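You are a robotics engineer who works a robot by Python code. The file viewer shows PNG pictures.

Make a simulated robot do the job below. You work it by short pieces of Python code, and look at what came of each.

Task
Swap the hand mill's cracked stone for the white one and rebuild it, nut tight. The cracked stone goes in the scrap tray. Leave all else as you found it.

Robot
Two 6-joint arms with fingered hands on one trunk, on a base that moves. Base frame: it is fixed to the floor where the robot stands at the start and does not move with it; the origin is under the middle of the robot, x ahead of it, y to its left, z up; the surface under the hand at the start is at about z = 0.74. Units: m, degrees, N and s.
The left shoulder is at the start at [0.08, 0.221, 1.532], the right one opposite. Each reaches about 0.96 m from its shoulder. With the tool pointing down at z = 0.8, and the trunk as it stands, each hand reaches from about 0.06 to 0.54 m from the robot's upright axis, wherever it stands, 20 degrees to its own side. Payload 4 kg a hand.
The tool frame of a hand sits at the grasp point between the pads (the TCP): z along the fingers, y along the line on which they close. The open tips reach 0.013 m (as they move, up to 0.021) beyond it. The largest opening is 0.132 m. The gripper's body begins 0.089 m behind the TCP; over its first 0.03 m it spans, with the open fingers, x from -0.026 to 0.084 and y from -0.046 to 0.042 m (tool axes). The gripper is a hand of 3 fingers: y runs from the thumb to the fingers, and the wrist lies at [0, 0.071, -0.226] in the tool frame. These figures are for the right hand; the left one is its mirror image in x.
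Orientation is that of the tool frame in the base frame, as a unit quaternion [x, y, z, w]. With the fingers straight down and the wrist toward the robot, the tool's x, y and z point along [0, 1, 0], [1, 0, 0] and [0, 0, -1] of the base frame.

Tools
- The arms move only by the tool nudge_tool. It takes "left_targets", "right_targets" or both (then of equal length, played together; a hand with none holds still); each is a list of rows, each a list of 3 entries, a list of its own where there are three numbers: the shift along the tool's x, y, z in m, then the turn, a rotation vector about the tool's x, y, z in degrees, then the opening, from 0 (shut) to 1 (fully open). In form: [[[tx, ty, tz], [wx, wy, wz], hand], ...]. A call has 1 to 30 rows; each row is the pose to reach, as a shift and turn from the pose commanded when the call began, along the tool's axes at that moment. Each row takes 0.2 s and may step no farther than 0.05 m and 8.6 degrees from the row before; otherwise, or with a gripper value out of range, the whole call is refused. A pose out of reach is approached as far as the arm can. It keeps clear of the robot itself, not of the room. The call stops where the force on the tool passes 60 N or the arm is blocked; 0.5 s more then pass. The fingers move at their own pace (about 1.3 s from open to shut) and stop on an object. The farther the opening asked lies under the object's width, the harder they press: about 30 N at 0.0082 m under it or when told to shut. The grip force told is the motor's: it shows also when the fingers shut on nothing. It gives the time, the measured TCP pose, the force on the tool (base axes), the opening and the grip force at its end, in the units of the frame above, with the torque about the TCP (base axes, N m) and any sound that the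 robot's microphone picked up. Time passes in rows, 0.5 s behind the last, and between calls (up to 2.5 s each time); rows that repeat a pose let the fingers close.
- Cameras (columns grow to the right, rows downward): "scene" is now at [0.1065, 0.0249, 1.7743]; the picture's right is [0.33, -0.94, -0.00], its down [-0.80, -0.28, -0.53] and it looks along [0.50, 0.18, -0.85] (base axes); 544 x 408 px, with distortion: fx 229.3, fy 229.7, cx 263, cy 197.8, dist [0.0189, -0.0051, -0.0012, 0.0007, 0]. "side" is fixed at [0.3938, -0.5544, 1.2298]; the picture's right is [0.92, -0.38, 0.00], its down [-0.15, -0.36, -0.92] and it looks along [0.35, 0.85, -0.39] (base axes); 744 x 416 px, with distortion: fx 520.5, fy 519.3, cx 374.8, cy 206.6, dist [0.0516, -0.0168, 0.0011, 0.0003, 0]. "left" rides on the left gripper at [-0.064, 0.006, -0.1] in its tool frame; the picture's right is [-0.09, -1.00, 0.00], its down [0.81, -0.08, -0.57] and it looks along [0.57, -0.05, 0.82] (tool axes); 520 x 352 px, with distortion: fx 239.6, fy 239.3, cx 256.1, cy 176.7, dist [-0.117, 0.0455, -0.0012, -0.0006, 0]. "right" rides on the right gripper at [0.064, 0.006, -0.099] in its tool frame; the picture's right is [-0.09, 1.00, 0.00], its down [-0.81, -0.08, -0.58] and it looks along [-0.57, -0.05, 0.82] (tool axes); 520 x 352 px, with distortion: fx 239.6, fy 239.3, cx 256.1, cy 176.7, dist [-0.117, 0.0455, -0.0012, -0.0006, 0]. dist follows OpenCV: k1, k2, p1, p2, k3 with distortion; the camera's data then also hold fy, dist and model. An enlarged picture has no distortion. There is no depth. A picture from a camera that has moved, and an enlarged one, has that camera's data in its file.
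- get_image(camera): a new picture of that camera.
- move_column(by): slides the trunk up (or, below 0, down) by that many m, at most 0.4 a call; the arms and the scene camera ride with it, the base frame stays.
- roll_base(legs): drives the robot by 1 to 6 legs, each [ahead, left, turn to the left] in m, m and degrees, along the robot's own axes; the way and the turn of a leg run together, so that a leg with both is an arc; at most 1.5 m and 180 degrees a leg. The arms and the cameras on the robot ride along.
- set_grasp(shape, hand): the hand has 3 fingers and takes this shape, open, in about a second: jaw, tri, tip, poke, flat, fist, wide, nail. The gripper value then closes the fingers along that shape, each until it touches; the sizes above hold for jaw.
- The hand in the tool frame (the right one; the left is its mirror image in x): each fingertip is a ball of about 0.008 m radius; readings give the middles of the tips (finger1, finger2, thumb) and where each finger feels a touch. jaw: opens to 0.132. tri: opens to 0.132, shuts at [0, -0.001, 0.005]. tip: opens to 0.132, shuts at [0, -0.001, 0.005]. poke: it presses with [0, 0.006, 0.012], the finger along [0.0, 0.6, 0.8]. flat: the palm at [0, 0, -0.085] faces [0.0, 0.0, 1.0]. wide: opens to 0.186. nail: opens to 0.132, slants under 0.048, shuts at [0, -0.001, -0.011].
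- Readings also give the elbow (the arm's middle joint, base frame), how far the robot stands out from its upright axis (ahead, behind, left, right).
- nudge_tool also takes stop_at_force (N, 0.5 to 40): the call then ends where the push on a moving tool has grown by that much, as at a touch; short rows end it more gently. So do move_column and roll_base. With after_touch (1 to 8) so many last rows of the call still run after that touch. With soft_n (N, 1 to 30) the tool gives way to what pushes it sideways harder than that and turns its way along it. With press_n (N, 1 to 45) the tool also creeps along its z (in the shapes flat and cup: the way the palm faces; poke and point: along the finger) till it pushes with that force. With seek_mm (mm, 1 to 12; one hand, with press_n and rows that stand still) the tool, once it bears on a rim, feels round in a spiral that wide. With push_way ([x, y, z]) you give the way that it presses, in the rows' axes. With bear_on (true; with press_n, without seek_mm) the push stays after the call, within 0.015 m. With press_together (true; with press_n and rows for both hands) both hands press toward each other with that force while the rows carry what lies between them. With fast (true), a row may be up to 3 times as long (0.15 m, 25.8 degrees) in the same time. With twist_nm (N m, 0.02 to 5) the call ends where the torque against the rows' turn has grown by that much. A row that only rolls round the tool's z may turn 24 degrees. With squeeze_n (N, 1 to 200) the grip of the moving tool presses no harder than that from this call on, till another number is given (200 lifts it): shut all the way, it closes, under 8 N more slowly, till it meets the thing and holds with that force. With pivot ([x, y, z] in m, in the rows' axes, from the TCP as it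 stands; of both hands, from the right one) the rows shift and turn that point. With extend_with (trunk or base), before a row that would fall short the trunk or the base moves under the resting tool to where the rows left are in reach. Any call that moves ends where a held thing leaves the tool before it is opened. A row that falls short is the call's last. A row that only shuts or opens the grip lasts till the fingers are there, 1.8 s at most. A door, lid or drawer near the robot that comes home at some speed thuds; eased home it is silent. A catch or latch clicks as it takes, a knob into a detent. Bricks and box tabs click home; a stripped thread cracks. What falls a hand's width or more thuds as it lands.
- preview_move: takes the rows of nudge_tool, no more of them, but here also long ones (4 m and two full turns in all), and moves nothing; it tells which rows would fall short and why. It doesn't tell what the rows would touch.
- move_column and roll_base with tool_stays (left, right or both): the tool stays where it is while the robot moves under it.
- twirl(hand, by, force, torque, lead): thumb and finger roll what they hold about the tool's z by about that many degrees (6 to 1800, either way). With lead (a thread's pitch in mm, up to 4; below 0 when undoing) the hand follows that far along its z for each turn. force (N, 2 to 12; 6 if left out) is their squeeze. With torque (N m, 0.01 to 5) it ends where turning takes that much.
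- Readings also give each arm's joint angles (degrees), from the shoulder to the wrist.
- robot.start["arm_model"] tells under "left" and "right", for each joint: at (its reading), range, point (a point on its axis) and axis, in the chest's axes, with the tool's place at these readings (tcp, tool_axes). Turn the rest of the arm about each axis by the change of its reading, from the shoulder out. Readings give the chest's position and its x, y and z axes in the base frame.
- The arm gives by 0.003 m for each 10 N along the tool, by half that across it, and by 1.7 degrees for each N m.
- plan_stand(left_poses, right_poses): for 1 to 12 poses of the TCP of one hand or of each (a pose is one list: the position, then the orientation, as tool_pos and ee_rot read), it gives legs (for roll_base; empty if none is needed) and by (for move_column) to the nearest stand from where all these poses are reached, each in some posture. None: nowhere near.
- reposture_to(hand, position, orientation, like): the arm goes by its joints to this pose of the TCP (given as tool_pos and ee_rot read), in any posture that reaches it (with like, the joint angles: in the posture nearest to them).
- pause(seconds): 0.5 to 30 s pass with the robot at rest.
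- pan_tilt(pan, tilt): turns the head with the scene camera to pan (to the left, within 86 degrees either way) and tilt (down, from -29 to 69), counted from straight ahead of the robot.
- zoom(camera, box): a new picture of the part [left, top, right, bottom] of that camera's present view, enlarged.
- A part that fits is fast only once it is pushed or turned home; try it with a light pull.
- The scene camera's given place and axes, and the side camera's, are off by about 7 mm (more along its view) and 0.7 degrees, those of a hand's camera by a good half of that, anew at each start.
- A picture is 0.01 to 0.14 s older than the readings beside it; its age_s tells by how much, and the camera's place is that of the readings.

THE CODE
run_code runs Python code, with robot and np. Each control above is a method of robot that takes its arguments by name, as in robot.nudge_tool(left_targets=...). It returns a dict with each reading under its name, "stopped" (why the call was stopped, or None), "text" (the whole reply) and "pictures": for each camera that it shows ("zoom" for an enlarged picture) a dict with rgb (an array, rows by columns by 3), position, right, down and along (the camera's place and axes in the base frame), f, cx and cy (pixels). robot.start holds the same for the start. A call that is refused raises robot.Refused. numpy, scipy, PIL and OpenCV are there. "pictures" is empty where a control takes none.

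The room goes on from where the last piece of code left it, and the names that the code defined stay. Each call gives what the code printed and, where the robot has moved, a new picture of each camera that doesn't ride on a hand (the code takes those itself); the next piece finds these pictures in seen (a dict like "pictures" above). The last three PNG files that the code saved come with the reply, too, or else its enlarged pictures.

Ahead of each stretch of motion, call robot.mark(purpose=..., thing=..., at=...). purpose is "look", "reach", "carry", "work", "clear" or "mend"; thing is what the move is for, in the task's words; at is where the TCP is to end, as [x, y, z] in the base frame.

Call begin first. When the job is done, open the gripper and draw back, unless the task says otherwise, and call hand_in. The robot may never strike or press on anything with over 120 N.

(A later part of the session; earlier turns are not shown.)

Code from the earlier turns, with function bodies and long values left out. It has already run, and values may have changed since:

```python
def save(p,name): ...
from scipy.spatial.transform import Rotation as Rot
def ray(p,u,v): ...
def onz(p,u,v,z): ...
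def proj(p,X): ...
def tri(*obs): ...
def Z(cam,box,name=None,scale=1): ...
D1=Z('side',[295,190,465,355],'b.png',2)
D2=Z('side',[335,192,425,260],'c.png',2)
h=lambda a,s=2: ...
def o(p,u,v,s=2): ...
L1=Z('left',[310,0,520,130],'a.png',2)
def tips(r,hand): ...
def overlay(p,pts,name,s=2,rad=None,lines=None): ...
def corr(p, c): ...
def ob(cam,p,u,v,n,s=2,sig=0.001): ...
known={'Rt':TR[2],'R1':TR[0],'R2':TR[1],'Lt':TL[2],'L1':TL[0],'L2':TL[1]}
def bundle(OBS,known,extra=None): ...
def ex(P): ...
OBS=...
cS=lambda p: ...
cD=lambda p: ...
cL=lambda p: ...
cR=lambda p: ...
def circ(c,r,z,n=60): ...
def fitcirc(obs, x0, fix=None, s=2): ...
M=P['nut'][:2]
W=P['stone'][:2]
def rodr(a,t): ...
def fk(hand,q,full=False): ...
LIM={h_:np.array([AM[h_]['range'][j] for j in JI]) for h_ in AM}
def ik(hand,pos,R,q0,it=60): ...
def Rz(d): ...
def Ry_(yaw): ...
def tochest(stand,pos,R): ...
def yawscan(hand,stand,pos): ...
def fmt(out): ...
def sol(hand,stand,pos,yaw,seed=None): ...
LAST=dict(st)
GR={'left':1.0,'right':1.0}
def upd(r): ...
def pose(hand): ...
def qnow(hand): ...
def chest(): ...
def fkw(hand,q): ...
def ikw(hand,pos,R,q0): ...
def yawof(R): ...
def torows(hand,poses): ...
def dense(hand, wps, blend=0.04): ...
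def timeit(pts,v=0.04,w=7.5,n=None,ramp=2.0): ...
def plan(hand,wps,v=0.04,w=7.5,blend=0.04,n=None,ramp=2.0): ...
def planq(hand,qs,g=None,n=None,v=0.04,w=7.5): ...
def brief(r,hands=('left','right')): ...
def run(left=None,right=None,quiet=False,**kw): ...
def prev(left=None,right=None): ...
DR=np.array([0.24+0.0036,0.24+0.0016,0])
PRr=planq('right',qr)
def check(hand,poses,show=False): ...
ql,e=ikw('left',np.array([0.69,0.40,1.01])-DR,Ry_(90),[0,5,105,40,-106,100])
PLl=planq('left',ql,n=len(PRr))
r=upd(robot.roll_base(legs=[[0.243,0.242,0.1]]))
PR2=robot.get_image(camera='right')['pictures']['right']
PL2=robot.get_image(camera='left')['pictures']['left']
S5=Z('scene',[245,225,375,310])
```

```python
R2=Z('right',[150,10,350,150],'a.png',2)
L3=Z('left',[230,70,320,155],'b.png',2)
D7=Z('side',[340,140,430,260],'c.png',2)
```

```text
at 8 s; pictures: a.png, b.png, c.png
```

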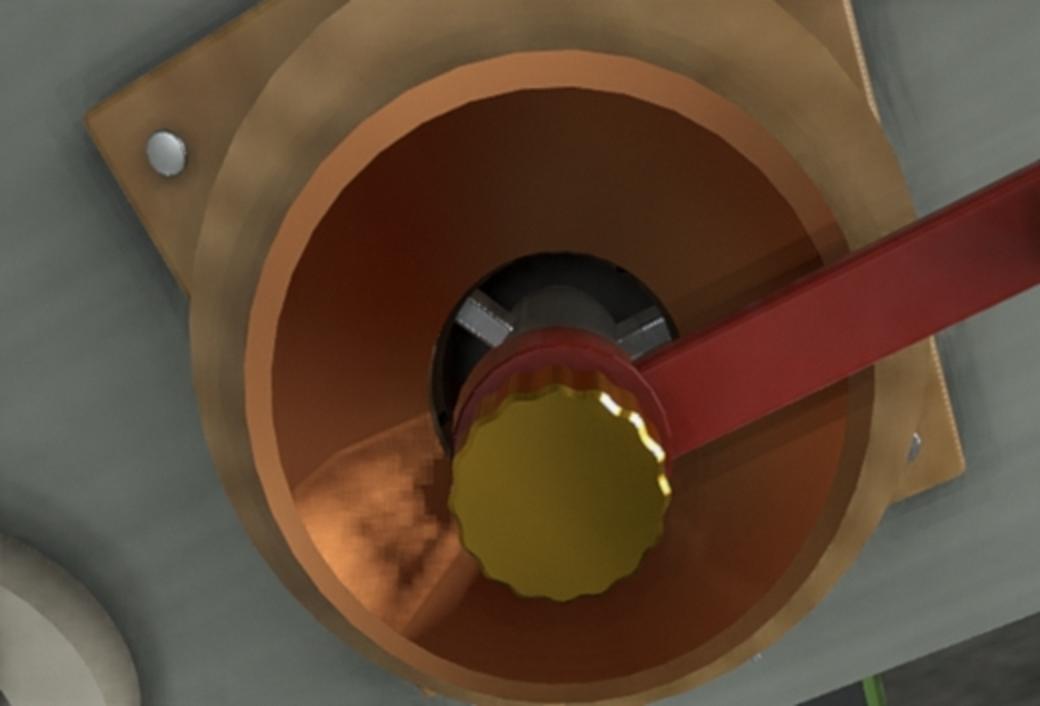

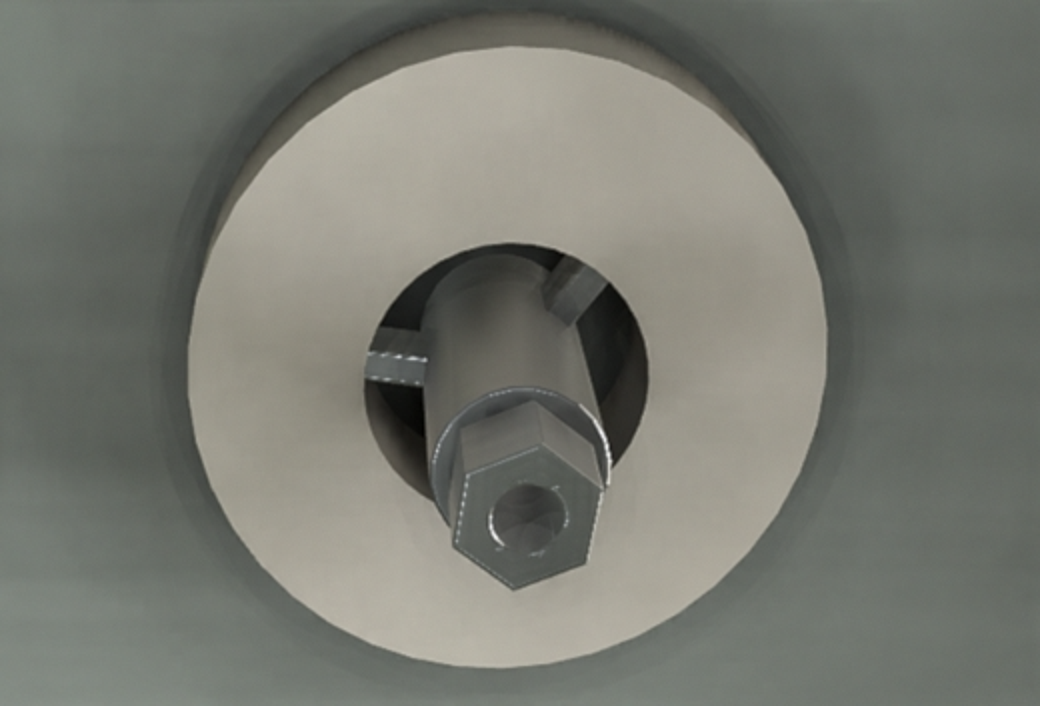

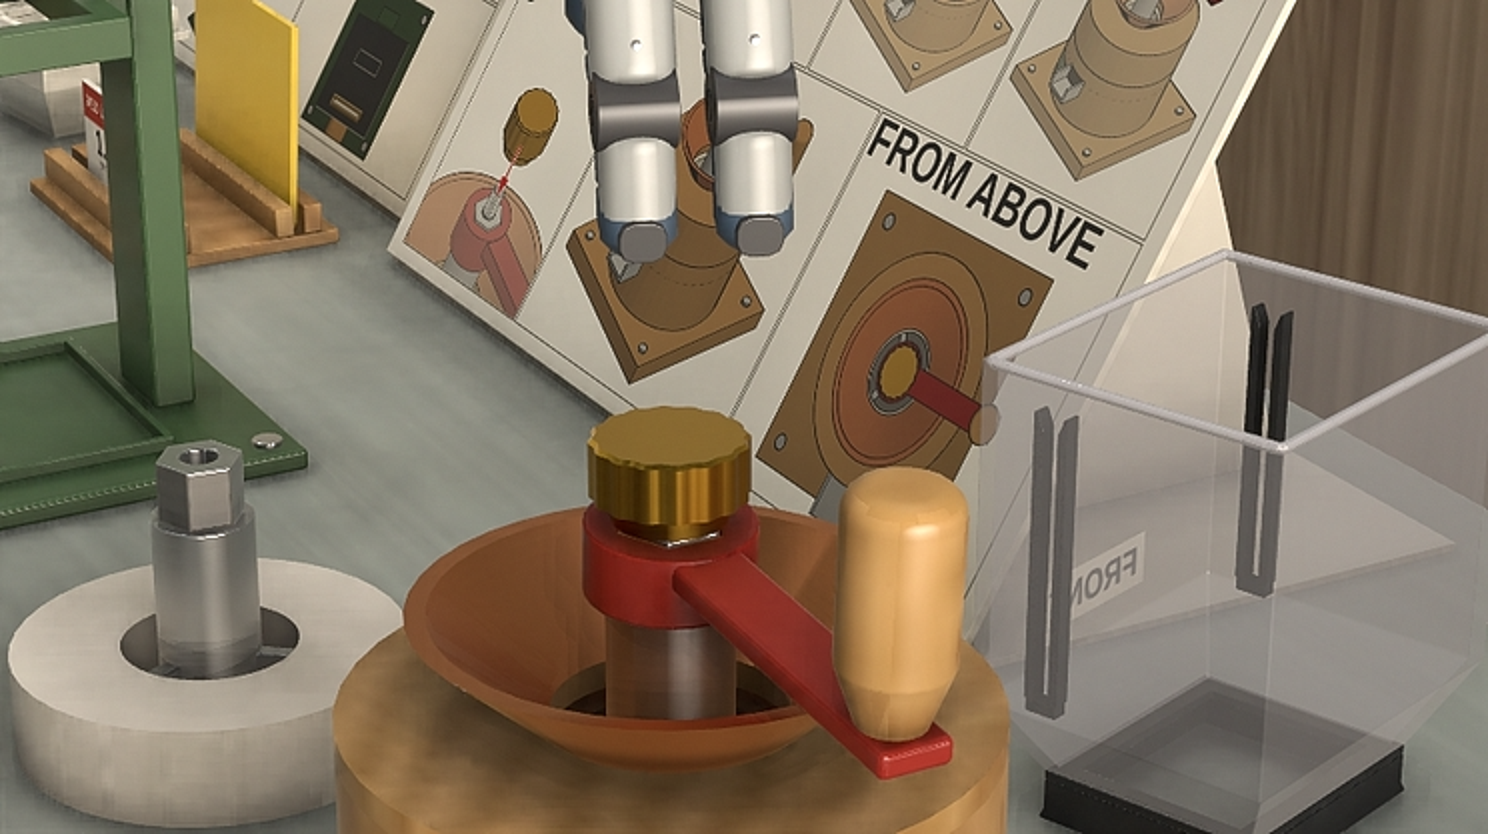

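```python
T2=tips(LAST,'right'); known.update({'R1b':T2[0],'R2b':T2[1]})
OBS+=[ob('right',R2,560,493,'nut',sig=0.0005),ob('scene',S5,1098,514,'nut',3),ob('scene',S5,290,493,'stone',3),ob('left',L3,528,519,'stone',sig=0.0005),
ob('right',R2,166,152,'bBL'),ob('left',PL2,1195,127,'bBL',3),ob('scene',S5,797,395,'bBL',3),ob('left',L1,110,426,'bBL'),
ob('left',PL2,1537,131,'bBR',3),ob('left',PL2,1107,437,'bFL',3),ob('scene',S5,728,829,'bFL',3),ob('scene',S5,1200,953,'bFR',3),
ob('right',R2,86,118,'cBL'),ob('right',R2,963,470,'cFR'),
ob('left',PL2,490,401,'g1',3),ob('left',PL2,439,148,'g2',3),ob('right',PR2,247,587,'g1',3),ob('right',PR2,80,435,'g2',3),ob('right',PR2,130,641,'g3',3),
ob('side',D7,636,224,'R2b'),ob('side',D7,756,218,'R1b')]
C,P=bundle(OBS,known,ex)
for c in C: print(c,C[c][:3],np.degrees(C[c][3:]))
for n in ['nut','stone','tFR','tBR','cFR','cBL','bFR','bBL','bFL','bBR']: print(n,P[n])
M=P['nut'][:2].copy(); W=P['stone'][:2].copy()
def ang(p,uv,z,c,s=2):
    X=onz(p,h(uv[0],s),h(uv[1],s),z); d=X[:2]-c; return round(float(np.hypot(*d)),4),round(float(np.degrees(np.arctan2(d[1],d[0]))),1)
print('white hex',[ang(cL(L3),uv,P['stone'][2],W) for uv in [(541,445),(604,489),(587,564),(514,590),(453,546),(467,474)]])
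print('old hex',[ang(cD(D2),uv,0.899,M) for uv in [(584,299),(672,324),(765,302)]])
print('arm',[ang(cR(R2),uv,0.896,M) for uv in [(650,372),(1035,170),(675,456),(1035,286)]])
a=onz(cR(R2),h(675),h(456),0.896);b=onz(cR(R2),h(1035),h(286),0.896);print(np.degrees(np.arctan2(*(b-a)[1::-1])))
print('knob top',tri(o(cR(PR2),1222,165,3),o(cD(D7),903,490)))
print('rim',fitcirc([(cD(D2),[(204,455),(300,572),(660,650),(500,262),(300,324)]),(cR(R2),[(245,370),(560,50),(875,400),(350,131),(780,133),(560,703),(335,600)])],[*M,0.055,0.88]))
print('lid',fitcirc([(cD(D1),[(470,272),(717,383),(560,352),(880,354),(963,272)]),(cR(R2),[(190,320),(345,2),(800,35),(915,210),(930,380),(250,537)])],[*M,0.075,0.85]))
```

```text
scene [-0.0043  0.0026 -0.0051] [ 0.2384 -0.8697  0.5684]
side [-0.0022 -0.0006 -0.0058] [-0.5072  0.1245  0.4692]
left [ 0.0012 -0.0015 -0.0012] [0.1683 0.0721 0.0033]
right [-0.0013 -0.0001 -0.0021] [-0.1455  0.0474 -0.2331]
nut [0.6774 0.1295 0.9188]
stone [0.6308 0.3684 0.8299]
tFR [ 0.5491 -0.2325  0.7383]
tBR [ 1.1162 -0.1835  0.7383]
cFR [0.5911 0.0279 0.7554]
cBL [0.7616 0.2305 0.7554]
bFR [0.6057 0.0451 0.7589]
bBL [0.7474 0.214  0.7603]
bFL [0.5922 0.2006 0.7589]
bBR [0.7607 0.0572 0.7589]
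white hex [(0.0119, -1.6), (0.0125, -63.5), (0.0129, -124.8), (0.013, 178.2), (0.0128, 119.3), (0.0121, 59.9)]
old hex [(0.0136, -176.6), (0.0139, -116.8), (0.0131, -56.7)]
arm [(0.0208, -67.8), (0.0869, -79.1), (0.0207, -111.2), (0.0835, -90.5)]
-84.00807978783689
knob top (array([0.686 , 0.0294, 0.9449]), [0.0007, 0.0007])
rim (array([0.6768, 0.1296, 0.0608, 0.8771]), 0.0003818262377862821)
lid (array([0.677 , 0.1299, 0.0775, 0.8524]), 0.0009183273829591608)
at 8 s; pictures: none, as the robot has not moved
```

```python
M=np.array([0.6772,0.1295])
robot.mark(purpose='reach',thing='nut of the hand mill',at=[0.677,0.1295,0.918])
r=upd(robot.set_grasp(shape='tip',hand='right')); brief(r,['right']); print(LAST['right_fingertips']); GR['right']=1.0
p=robot.get_image(camera='right')['pictures']['right']; overlay(cR(p),tips(LAST,'right'),'a.png',2,0.008)
```

```text
t 8.9 stopped None
  right [0.6735 0.133  1.0011] yaw -104.8 z [ 0.0025  0.0037 -1.    ] F [0.7, 0.3, 0.3] T [-0.04, -0.02, 0.04] w 0.1317 gf 0.2
[[0.0118, 0.0742, 0.0053], [-0.0122, 0.0736, 0.0045], [0.0004, -0.0758, 0.0039]]
at 9 s; pictures: scene, side, a.png
```

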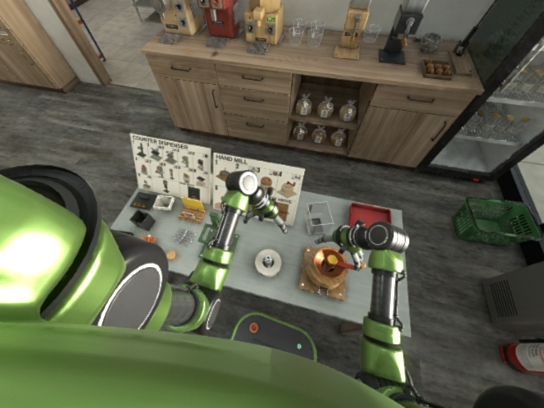

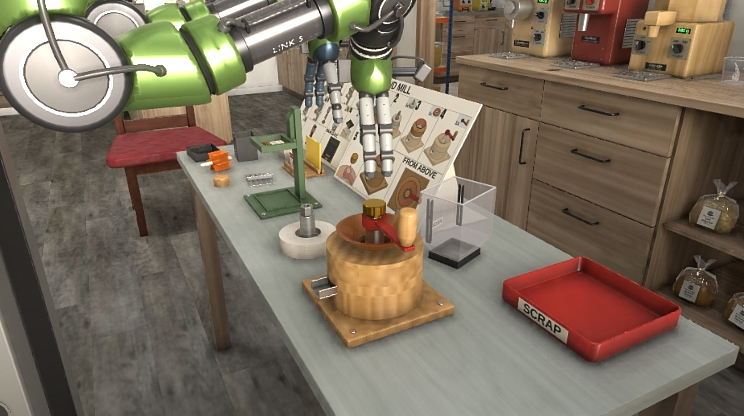

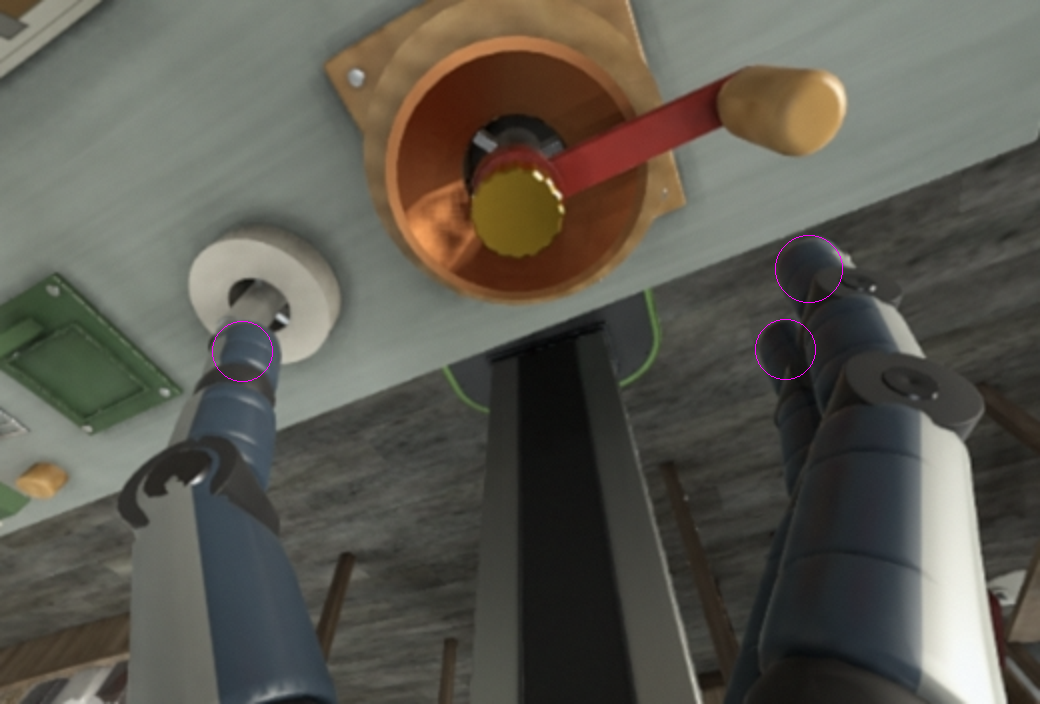

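```python
CMD={'right':[np.array([0.6728,0.1316,1.0016]),Rot.from_quat(LAST['right_ee_rot']).as_matrix(),2],
     'left':[np.array([0.688,0.4016,1.0118]),Rot.from_quat(LAST['left_ee_rot']).as_matrix(),2]}
def meas(hand): return np.array(LAST[hand+'_tool_pos'],float),Rot.from_quat(LAST[hand+'_ee_rot']).as_matrix()
def pose(hand): return CMD[hand][0].copy(),CMD[hand][1].copy()
def fuse(hand,nmax=6):
    p,R=meas(hand); c=CMD[hand]; c[2]=min(c[2]+1,nmax); k=1/c[2]
    c[0]=c[0]+k*(p-c[0]); c[1]=Rot.from_rotvec(k*Rot.from_matrix(R@c[1].T).as_rotvec()).as_matrix()@c[1]
def resync(hand,n=1): p,R=meas(hand); CMD[hand]=[p,R,n]
def brief(r,hands=('left','right')):
    print('t',r.get('t'),'stopped',r.get('stopped'))
    for hd in hands:
        if hd+'_tool_pos' in r:
            p,R=meas(hd); print(' ',hd,p,'cmd',CMD[hd][0],'yaw %.1f'%yawof(R),'z',R[:,2],'\n    F',LAST[hd+'_contact_force'],'T',LAST[hd+'_torque'],'w',LAST[hd+'_grip_width'],'gf',LAST[hd+'_finger_force'],'tips',LAST[hd+'_fingertips'])
    for ln in r['text'].split('\n'):
        k=ln.split(':')[0]
        if not any(k.endswith(s_) for s_ in('tool_pos','ee_rot','contact_force','_torque','grip_width','finger_force','_shape','fingertips','joint angles','elbow','chest position','chest axes','stands out','head pan, tilt','(down, up)','heading')) and k!='t': print('  |',ln)
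def run(left=None,right=None,quiet=False,free=True,**kw):
    a={}
    if left: a['left_targets']=torows('left',left)
    if right: a['right_targets']=torows('right',right)
    r=upd(robot.nudge_tool(**a,**kw))
    for hd,v in(('left',left),('right',right)):
        if v:
            GR[hd]=v[-1][2]
            if r['stopped'] or 'press_n' in kw or 'soft_n' in kw: resync(hd)
            else:
                CMD[hd][0]=np.array(v[-1][0]); CMD[hd][1]=v[-1][1]
                if free: fuse(hd)
    if not quiet: brief(r,[k for k,v in(('left',left),('right',right)) if v])
    return r
def hold(hand,g=None,n=1):
    p,R=pose(hand); return [(p,R,GR[hand] if g is None else g)]*n
def handpic(hand,box=None):
    # picture with the camera placed by the averaged pose
    p=robot.get_image(camera=hand)['pictures'][hand] if box is None else Z(hand,box)
    return corr(p,C[hand])
def intool(hand,p):
    # the same picture, its camera given in the tool frame
    t,R=meas(hand); q=dict(p); q['position']=R.T@(p['position']-t)
    for k in('right','down','along'): q[k]=R.T@p[k]
    return q
r=run(right=plan('right',[([*M,0.94],-112,0.45)],v=0.02)+[(np.array([*M,0.94]),Ry_(-112),0.45)])
p=handpic('right'); overlay(p,tips(LAST,'right'),'a.png',3,0.008,lines=[circ(M,0.0185,0.9188)])
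D8=Z('side',[340,170,430,260]); overlay(cD(D8),tips(LAST,'right'),'b.png',2,0.008)
```

```text
t 10.8 stopped None
  right [0.6782 0.1283 0.9402] cmd [0.6775 0.1291 0.9401] yaw -112.3 z [ 0.002  -0.0004 -1.    ] 
    F [-0.4, 0.5, 0.5] T [-0.01, -0.02, 0.02] w 0.0506 gf 0.1 tips [[0.0116, 0.0333, 0.0052], [-0.0117, 0.0342, 0.0047], [0.0002, -0.0329, 0.0042]]
  | right joints allow a turn about the tool's z of: [40.0, -60.0]
at 11 s; pictures: scene, side, a.png, b.png
```

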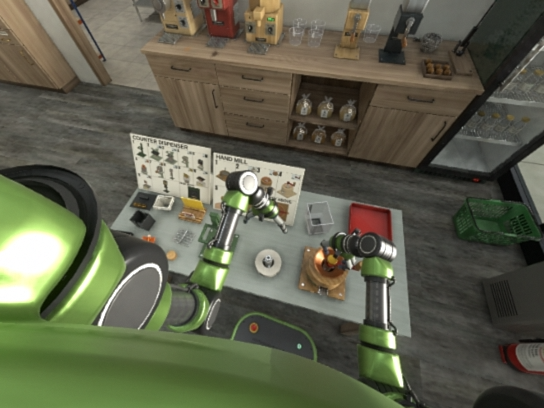

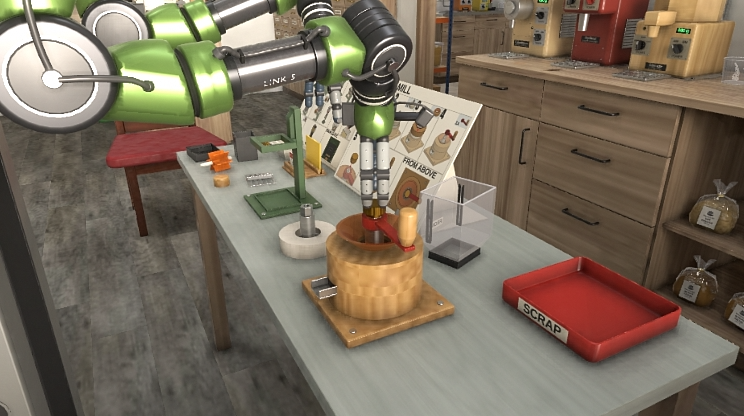

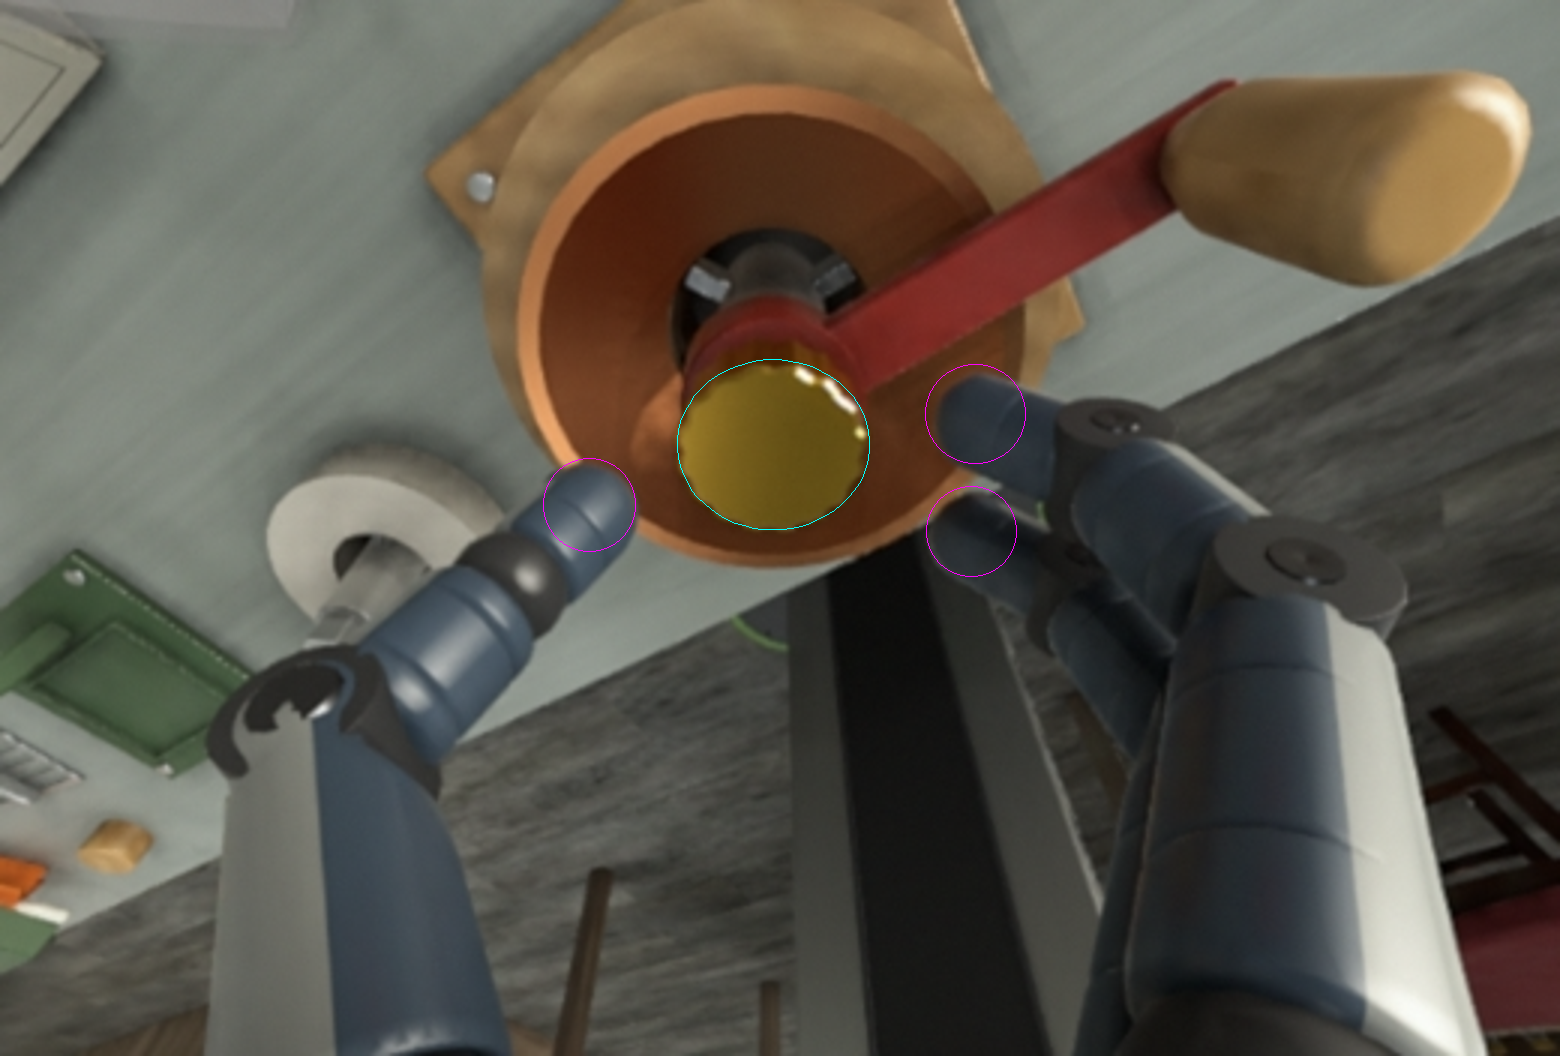

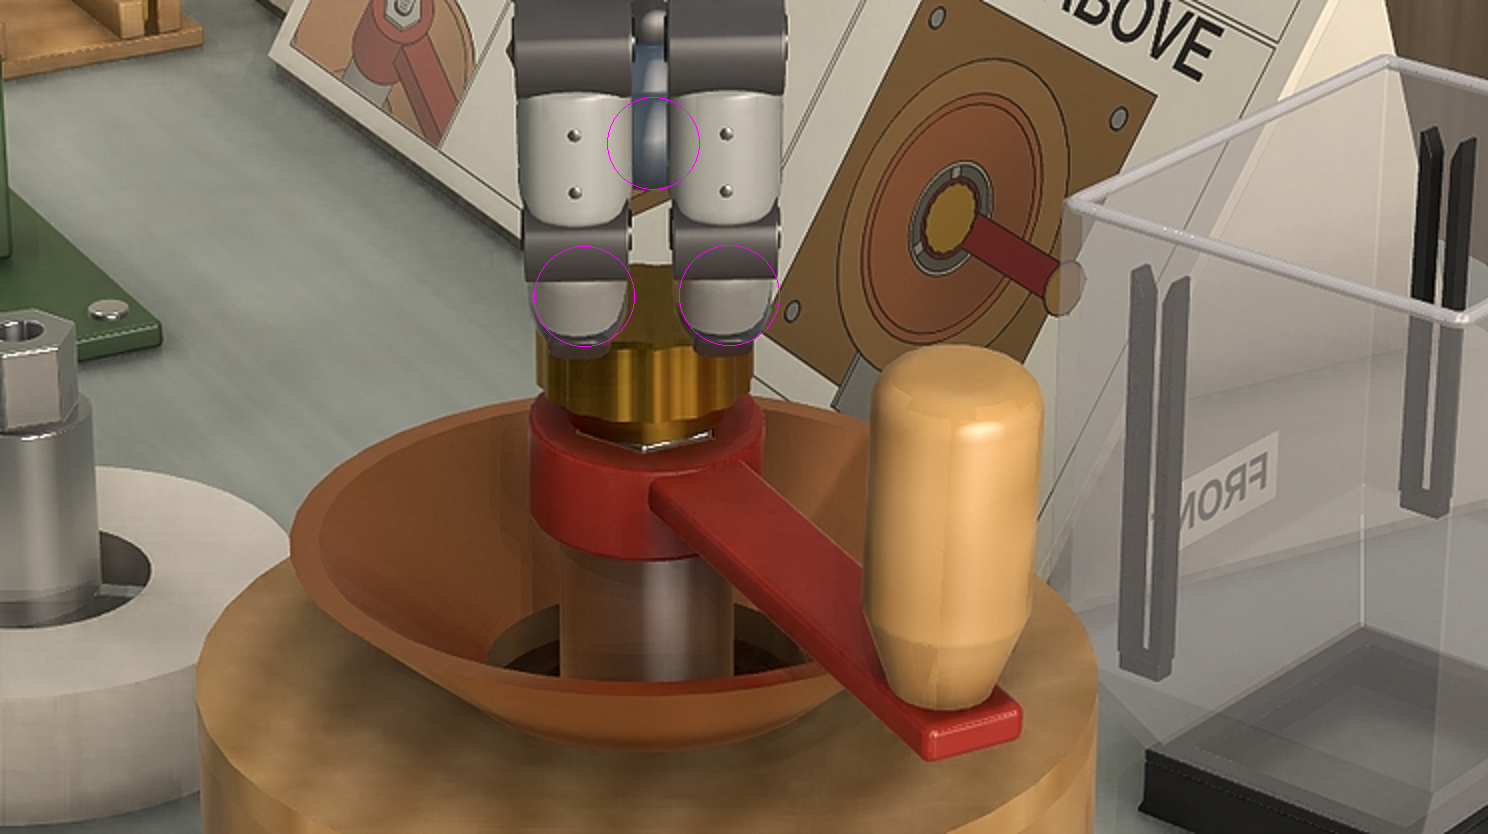

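```python
M=np.array([0.6766,0.1301])
g=np.array([*M,0.9178])
r=run(right=plan('right',[(g,-115,0.45)],v=0.012)+[(g,Ry_(-115),0.45)]+[(g,Ry_(-115),0.0)]+[(g,Ry_(-115),0.0)]*2,free=False)
p=handpic('right'); overlay(p,tips(LAST,'right'),'a.png',3,0.008,lines=[circ(M,0.0185,0.9188)])
D9=Z('side',[340,170,430,260]); overlay(cD(D9),tips(LAST,'right'),'b.png',2,0.008)
print(r['text'])
```

```text
t 14.6 stopped None
  right [0.6753 0.1298 0.9151] cmd [0.6766 0.1301 0.9178] yaw -114.8 z [-0.0037 -0.0074 -1.    ] 
    F [0.2, 1.7, 0.4] T [-0.12, 0.06, 0.02] w 0.0283 gf 30.2 tips [[0.0115, 0.0185, 0.0052], [-0.0124, 0.0178, 0.0045], [0.0004, -0.0227, 0.0026]]
  | left_mean force: [-0.05, -0.02, 0.16]
  | right_mean force: [-0.03, 0.59, -0.01]
  | right_touch: [[0.0089, 0.0142, 0.004], [-0.0096, 0.0135, 0.0045], [0.0003, -0.0181, 0.0021]]
  | right joints allow a turn about the tool's z of: [40.0, -70.0]
t: 14.6
left_tool_pos: [0.6902, 0.4007, 1.0102]
left_ee_rot: [0.0, 1.0, 0.001, 0.0]
left_contact_force: [0.2, -0.6, 0.1]
left_mean force: [-0.05, -0.02, 0.16]
left_torque: [0.03, 0.0, 0.02]
left_grip_width: 0.1319
left_finger_force: 0.0
left_shape: jaw
left_fingertips: [[-0.0118, 0.075, 0.0047], [0.0121, 0.0743, 0.0052], [0.0003, -0.0754, 0.0043]]
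left_joint angles: [1.2, -1.3, 0.0, 111.3, 41.8, -106.0, 102.1]
left_elbow: [0.3559, 0.4613, 1.1564]
right_tool_pos: [0.6753, 0.1298, 0.9151]
right_ee_rot: [0.977, -0.215, -0.001, 0.004]
right_contact_force: [0.2, 1.7, 0.4]
right_mean force: [-0.03, 0.59, -0.01]
right_torque: [-0.12, 0.06, 0.02]
right_grip_width: 0.0283
right_finger_force: 30.2
right_shape: tip
right_fingertips: [[0.0115, 0.0185, 0.0052], [-0.0124, 0.0178, 0.0045], [0.0004, -0.0227, 0.0026]]
right_touch: [[0.0089, 0.0142, 0.004], [-0.0096, 0.0135, 0.0045], [0.0003, -0.0181, 0.0021]]
right_joint angles: [-8.0, -8.8, 0.0, 102.9, 34.0, -72.9, 119.1]
right_elbow: [0.3069, 0.0161, 1.1555]
right joints allow a turn about the tool's z of: [40.0, -70.0]
trunk travel left (down, up): [-0.785, 0.055]
robot x, y, heading: [0.2432, 0.2421, 0.1]
stands out: [0.535, 0.29, 0.294, 0.301]
chest position: [0.2481, 0.2413, 1.5335]
chest axes: [[1.0, 0.0037, -0.0019], [-0.0037, 1.0, -0.0002], [0.0019, 0.0002, 1.0]]
head pan, tilt: [19.4, 57.5]
at 15 s; pictures: scene, side, a.png, b.png
```

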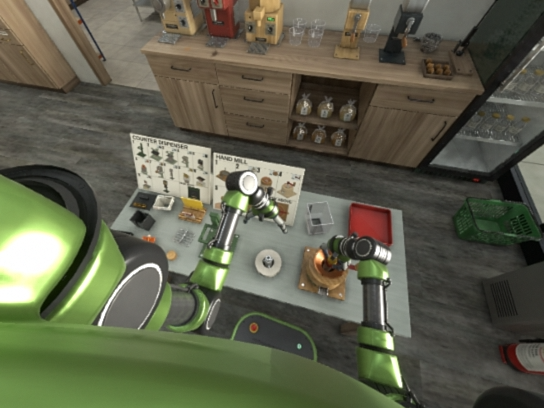

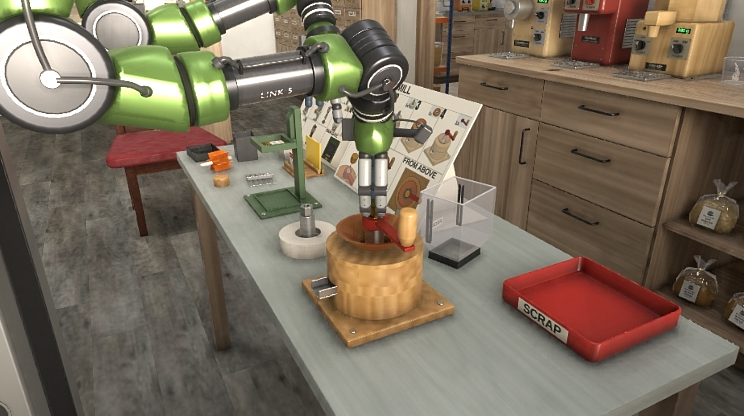

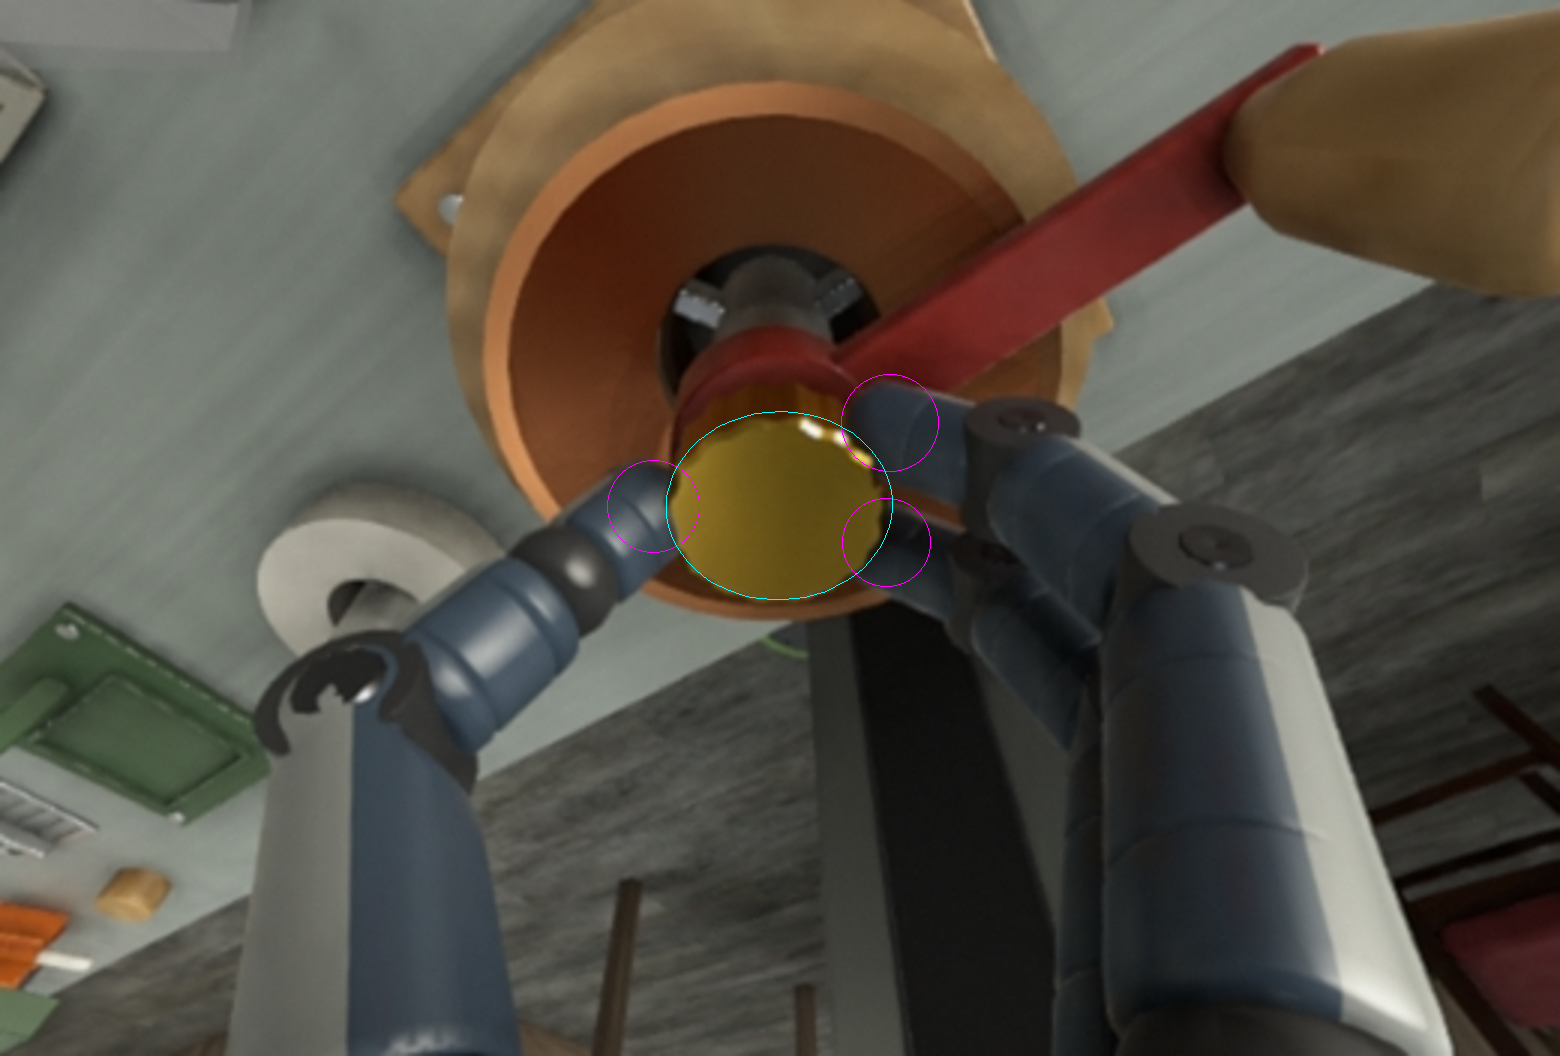

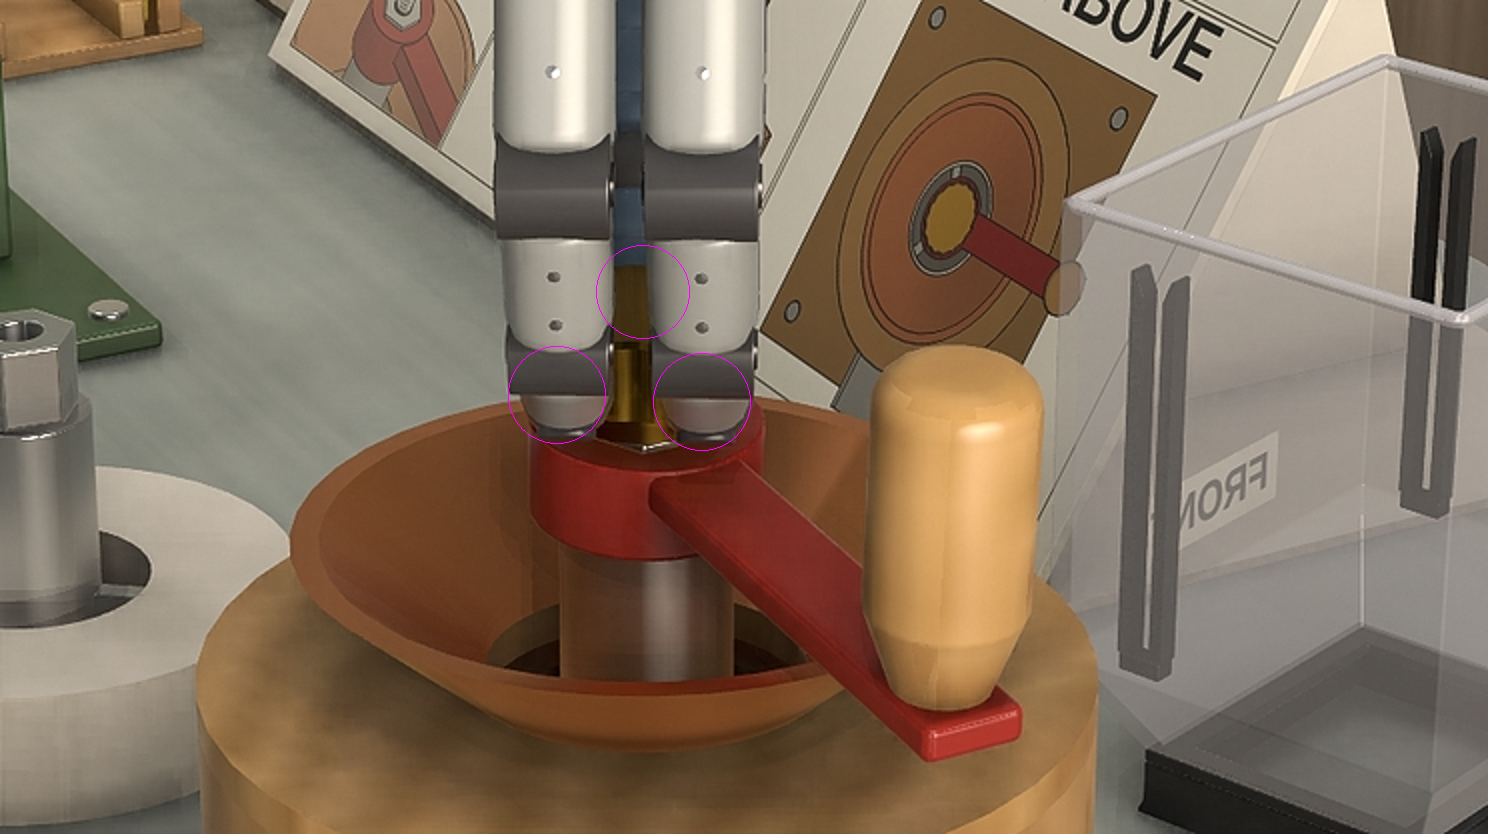

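```python
robot.mark(purpose='work',thing='nut: undo it',at=[0.677,0.130,0.918])
p0,Rc=pose('right')
ys=np.cumsum([2,2,3,3,4,4,5,6,7,7,6,4,2])
rows=[(p0+[0,0,0.002*a/360],Rz(a)@Rc,0.0) for a in ys]
r=run(right=rows,free=False,twist_nm=0.35)
p=handpic('right',[190,100,330,220]); overlay(p,None,'a.png',2)
D10=Z('side',[340,170,430,260],'b.png',2)
```

```text
t 18.5 stopped None
  right [0.6754 0.1294 0.9154] cmd [0.6766 0.1301 0.9181] yaw -60.0 z [ 0.0063 -0.0004 -1.    ] 
    F [1.5, -2.4, 0.0] T [-0.13, -0.03, -0.05] w 0.0283 gf 29.9 tips [[0.0115, 0.0185, 0.0052], [-0.0124, 0.0178, 0.0045], [0.0004, -0.0227, 0.0026]]
  | right_touch: [[0.0079, 0.0156, 0.004], [-0.0087, 0.0148, 0.0041], [-0.0004, -0.0177, 0.0016]]
  | right joints allow a turn about the tool's z of: [90.0, -10.0]
at 18 s; pictures: scene, side, a.png, b.png
```

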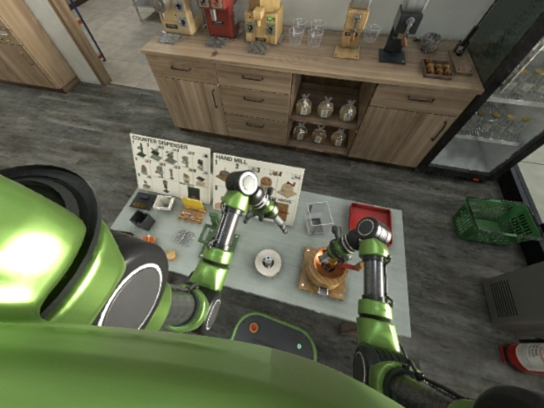

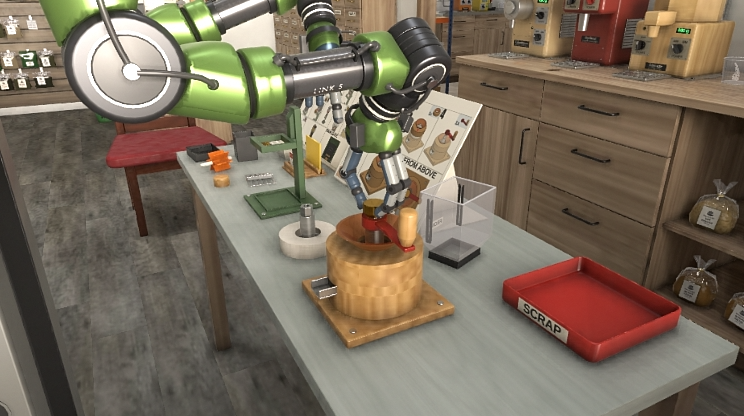

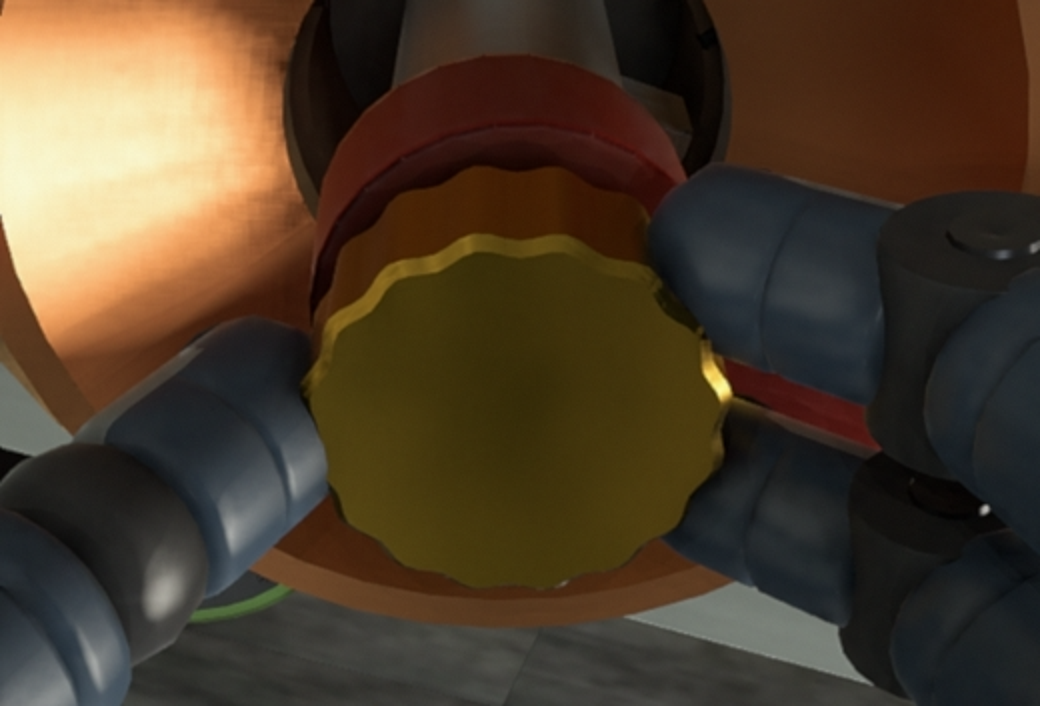

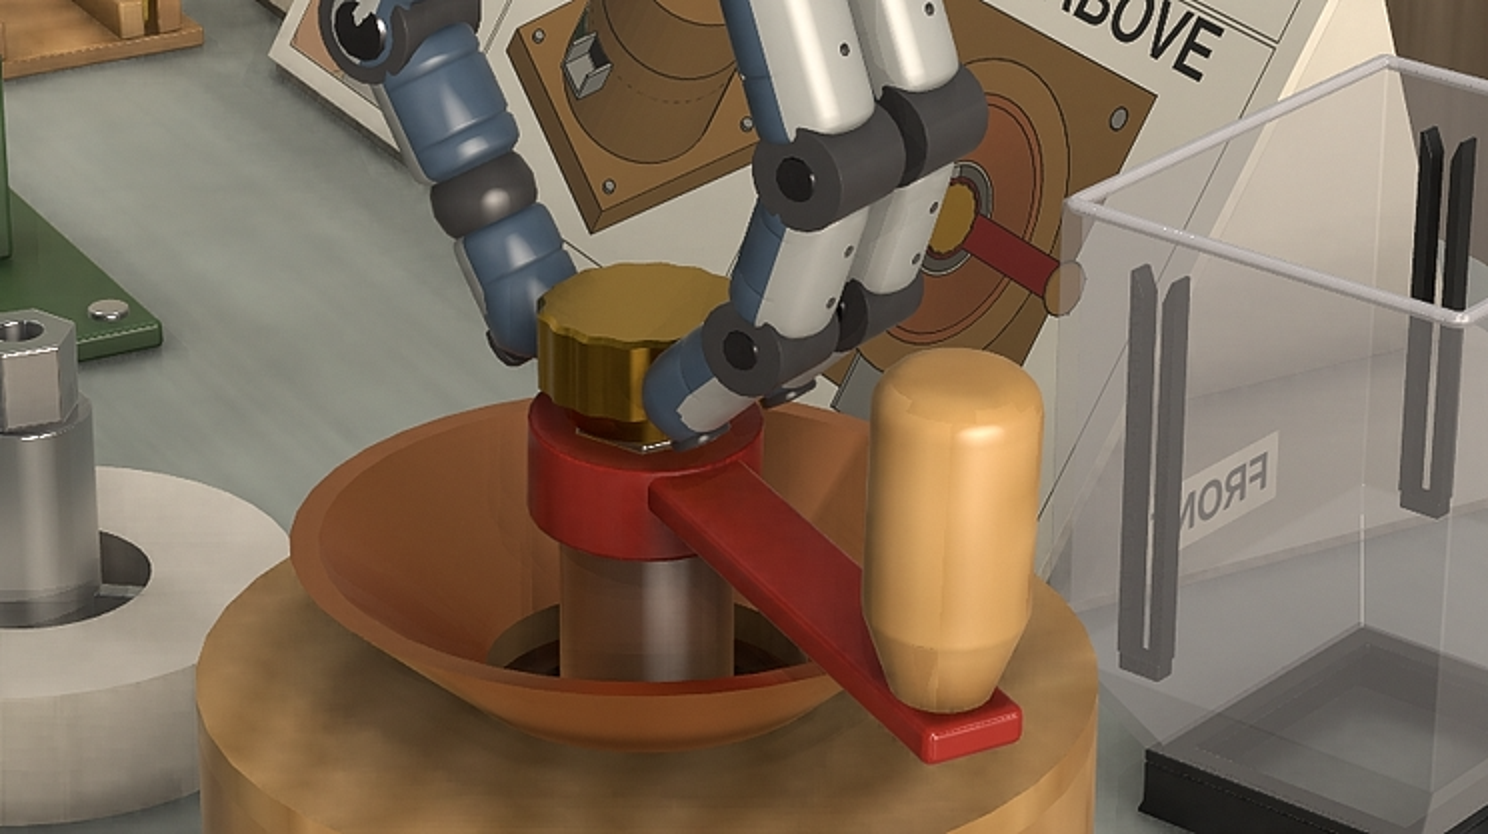

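```python
r=upd(robot.twirl(hand='right',by=-360,lead=-1.5,force=6)); brief(r,['right'])
p=handpic('right',[190,100,330,220]); overlay(p,None,'a.png',2)
D11=Z('side',[340,170,430,260],'b.png',2)
```

```text
t 80.9 stopped None
  right [0.6774 0.1304 0.919 ] cmd [0.6766 0.1301 0.9181] yaw -70.4 z [ 0.0046 -0.0033 -1.    ] 
    F [-0.4, 0.4, -0.5] T [0.0, 0.01, 0.01] w 0.0383 gf 0.0 tips [[0.0117, 0.0266, 0.0066], [-0.0119, 0.0276, 0.0063], [-0.0003, -0.0276, 0.0039]]
  | left_mean force: [0.01, -0.13, -0.04]
  | right_mean force: [0.04, 0.22, 0.06]
  | fingers rolled: -350.0
  | strokes: 6
at 81 s; pictures: scene, side, a.png, b.png
```

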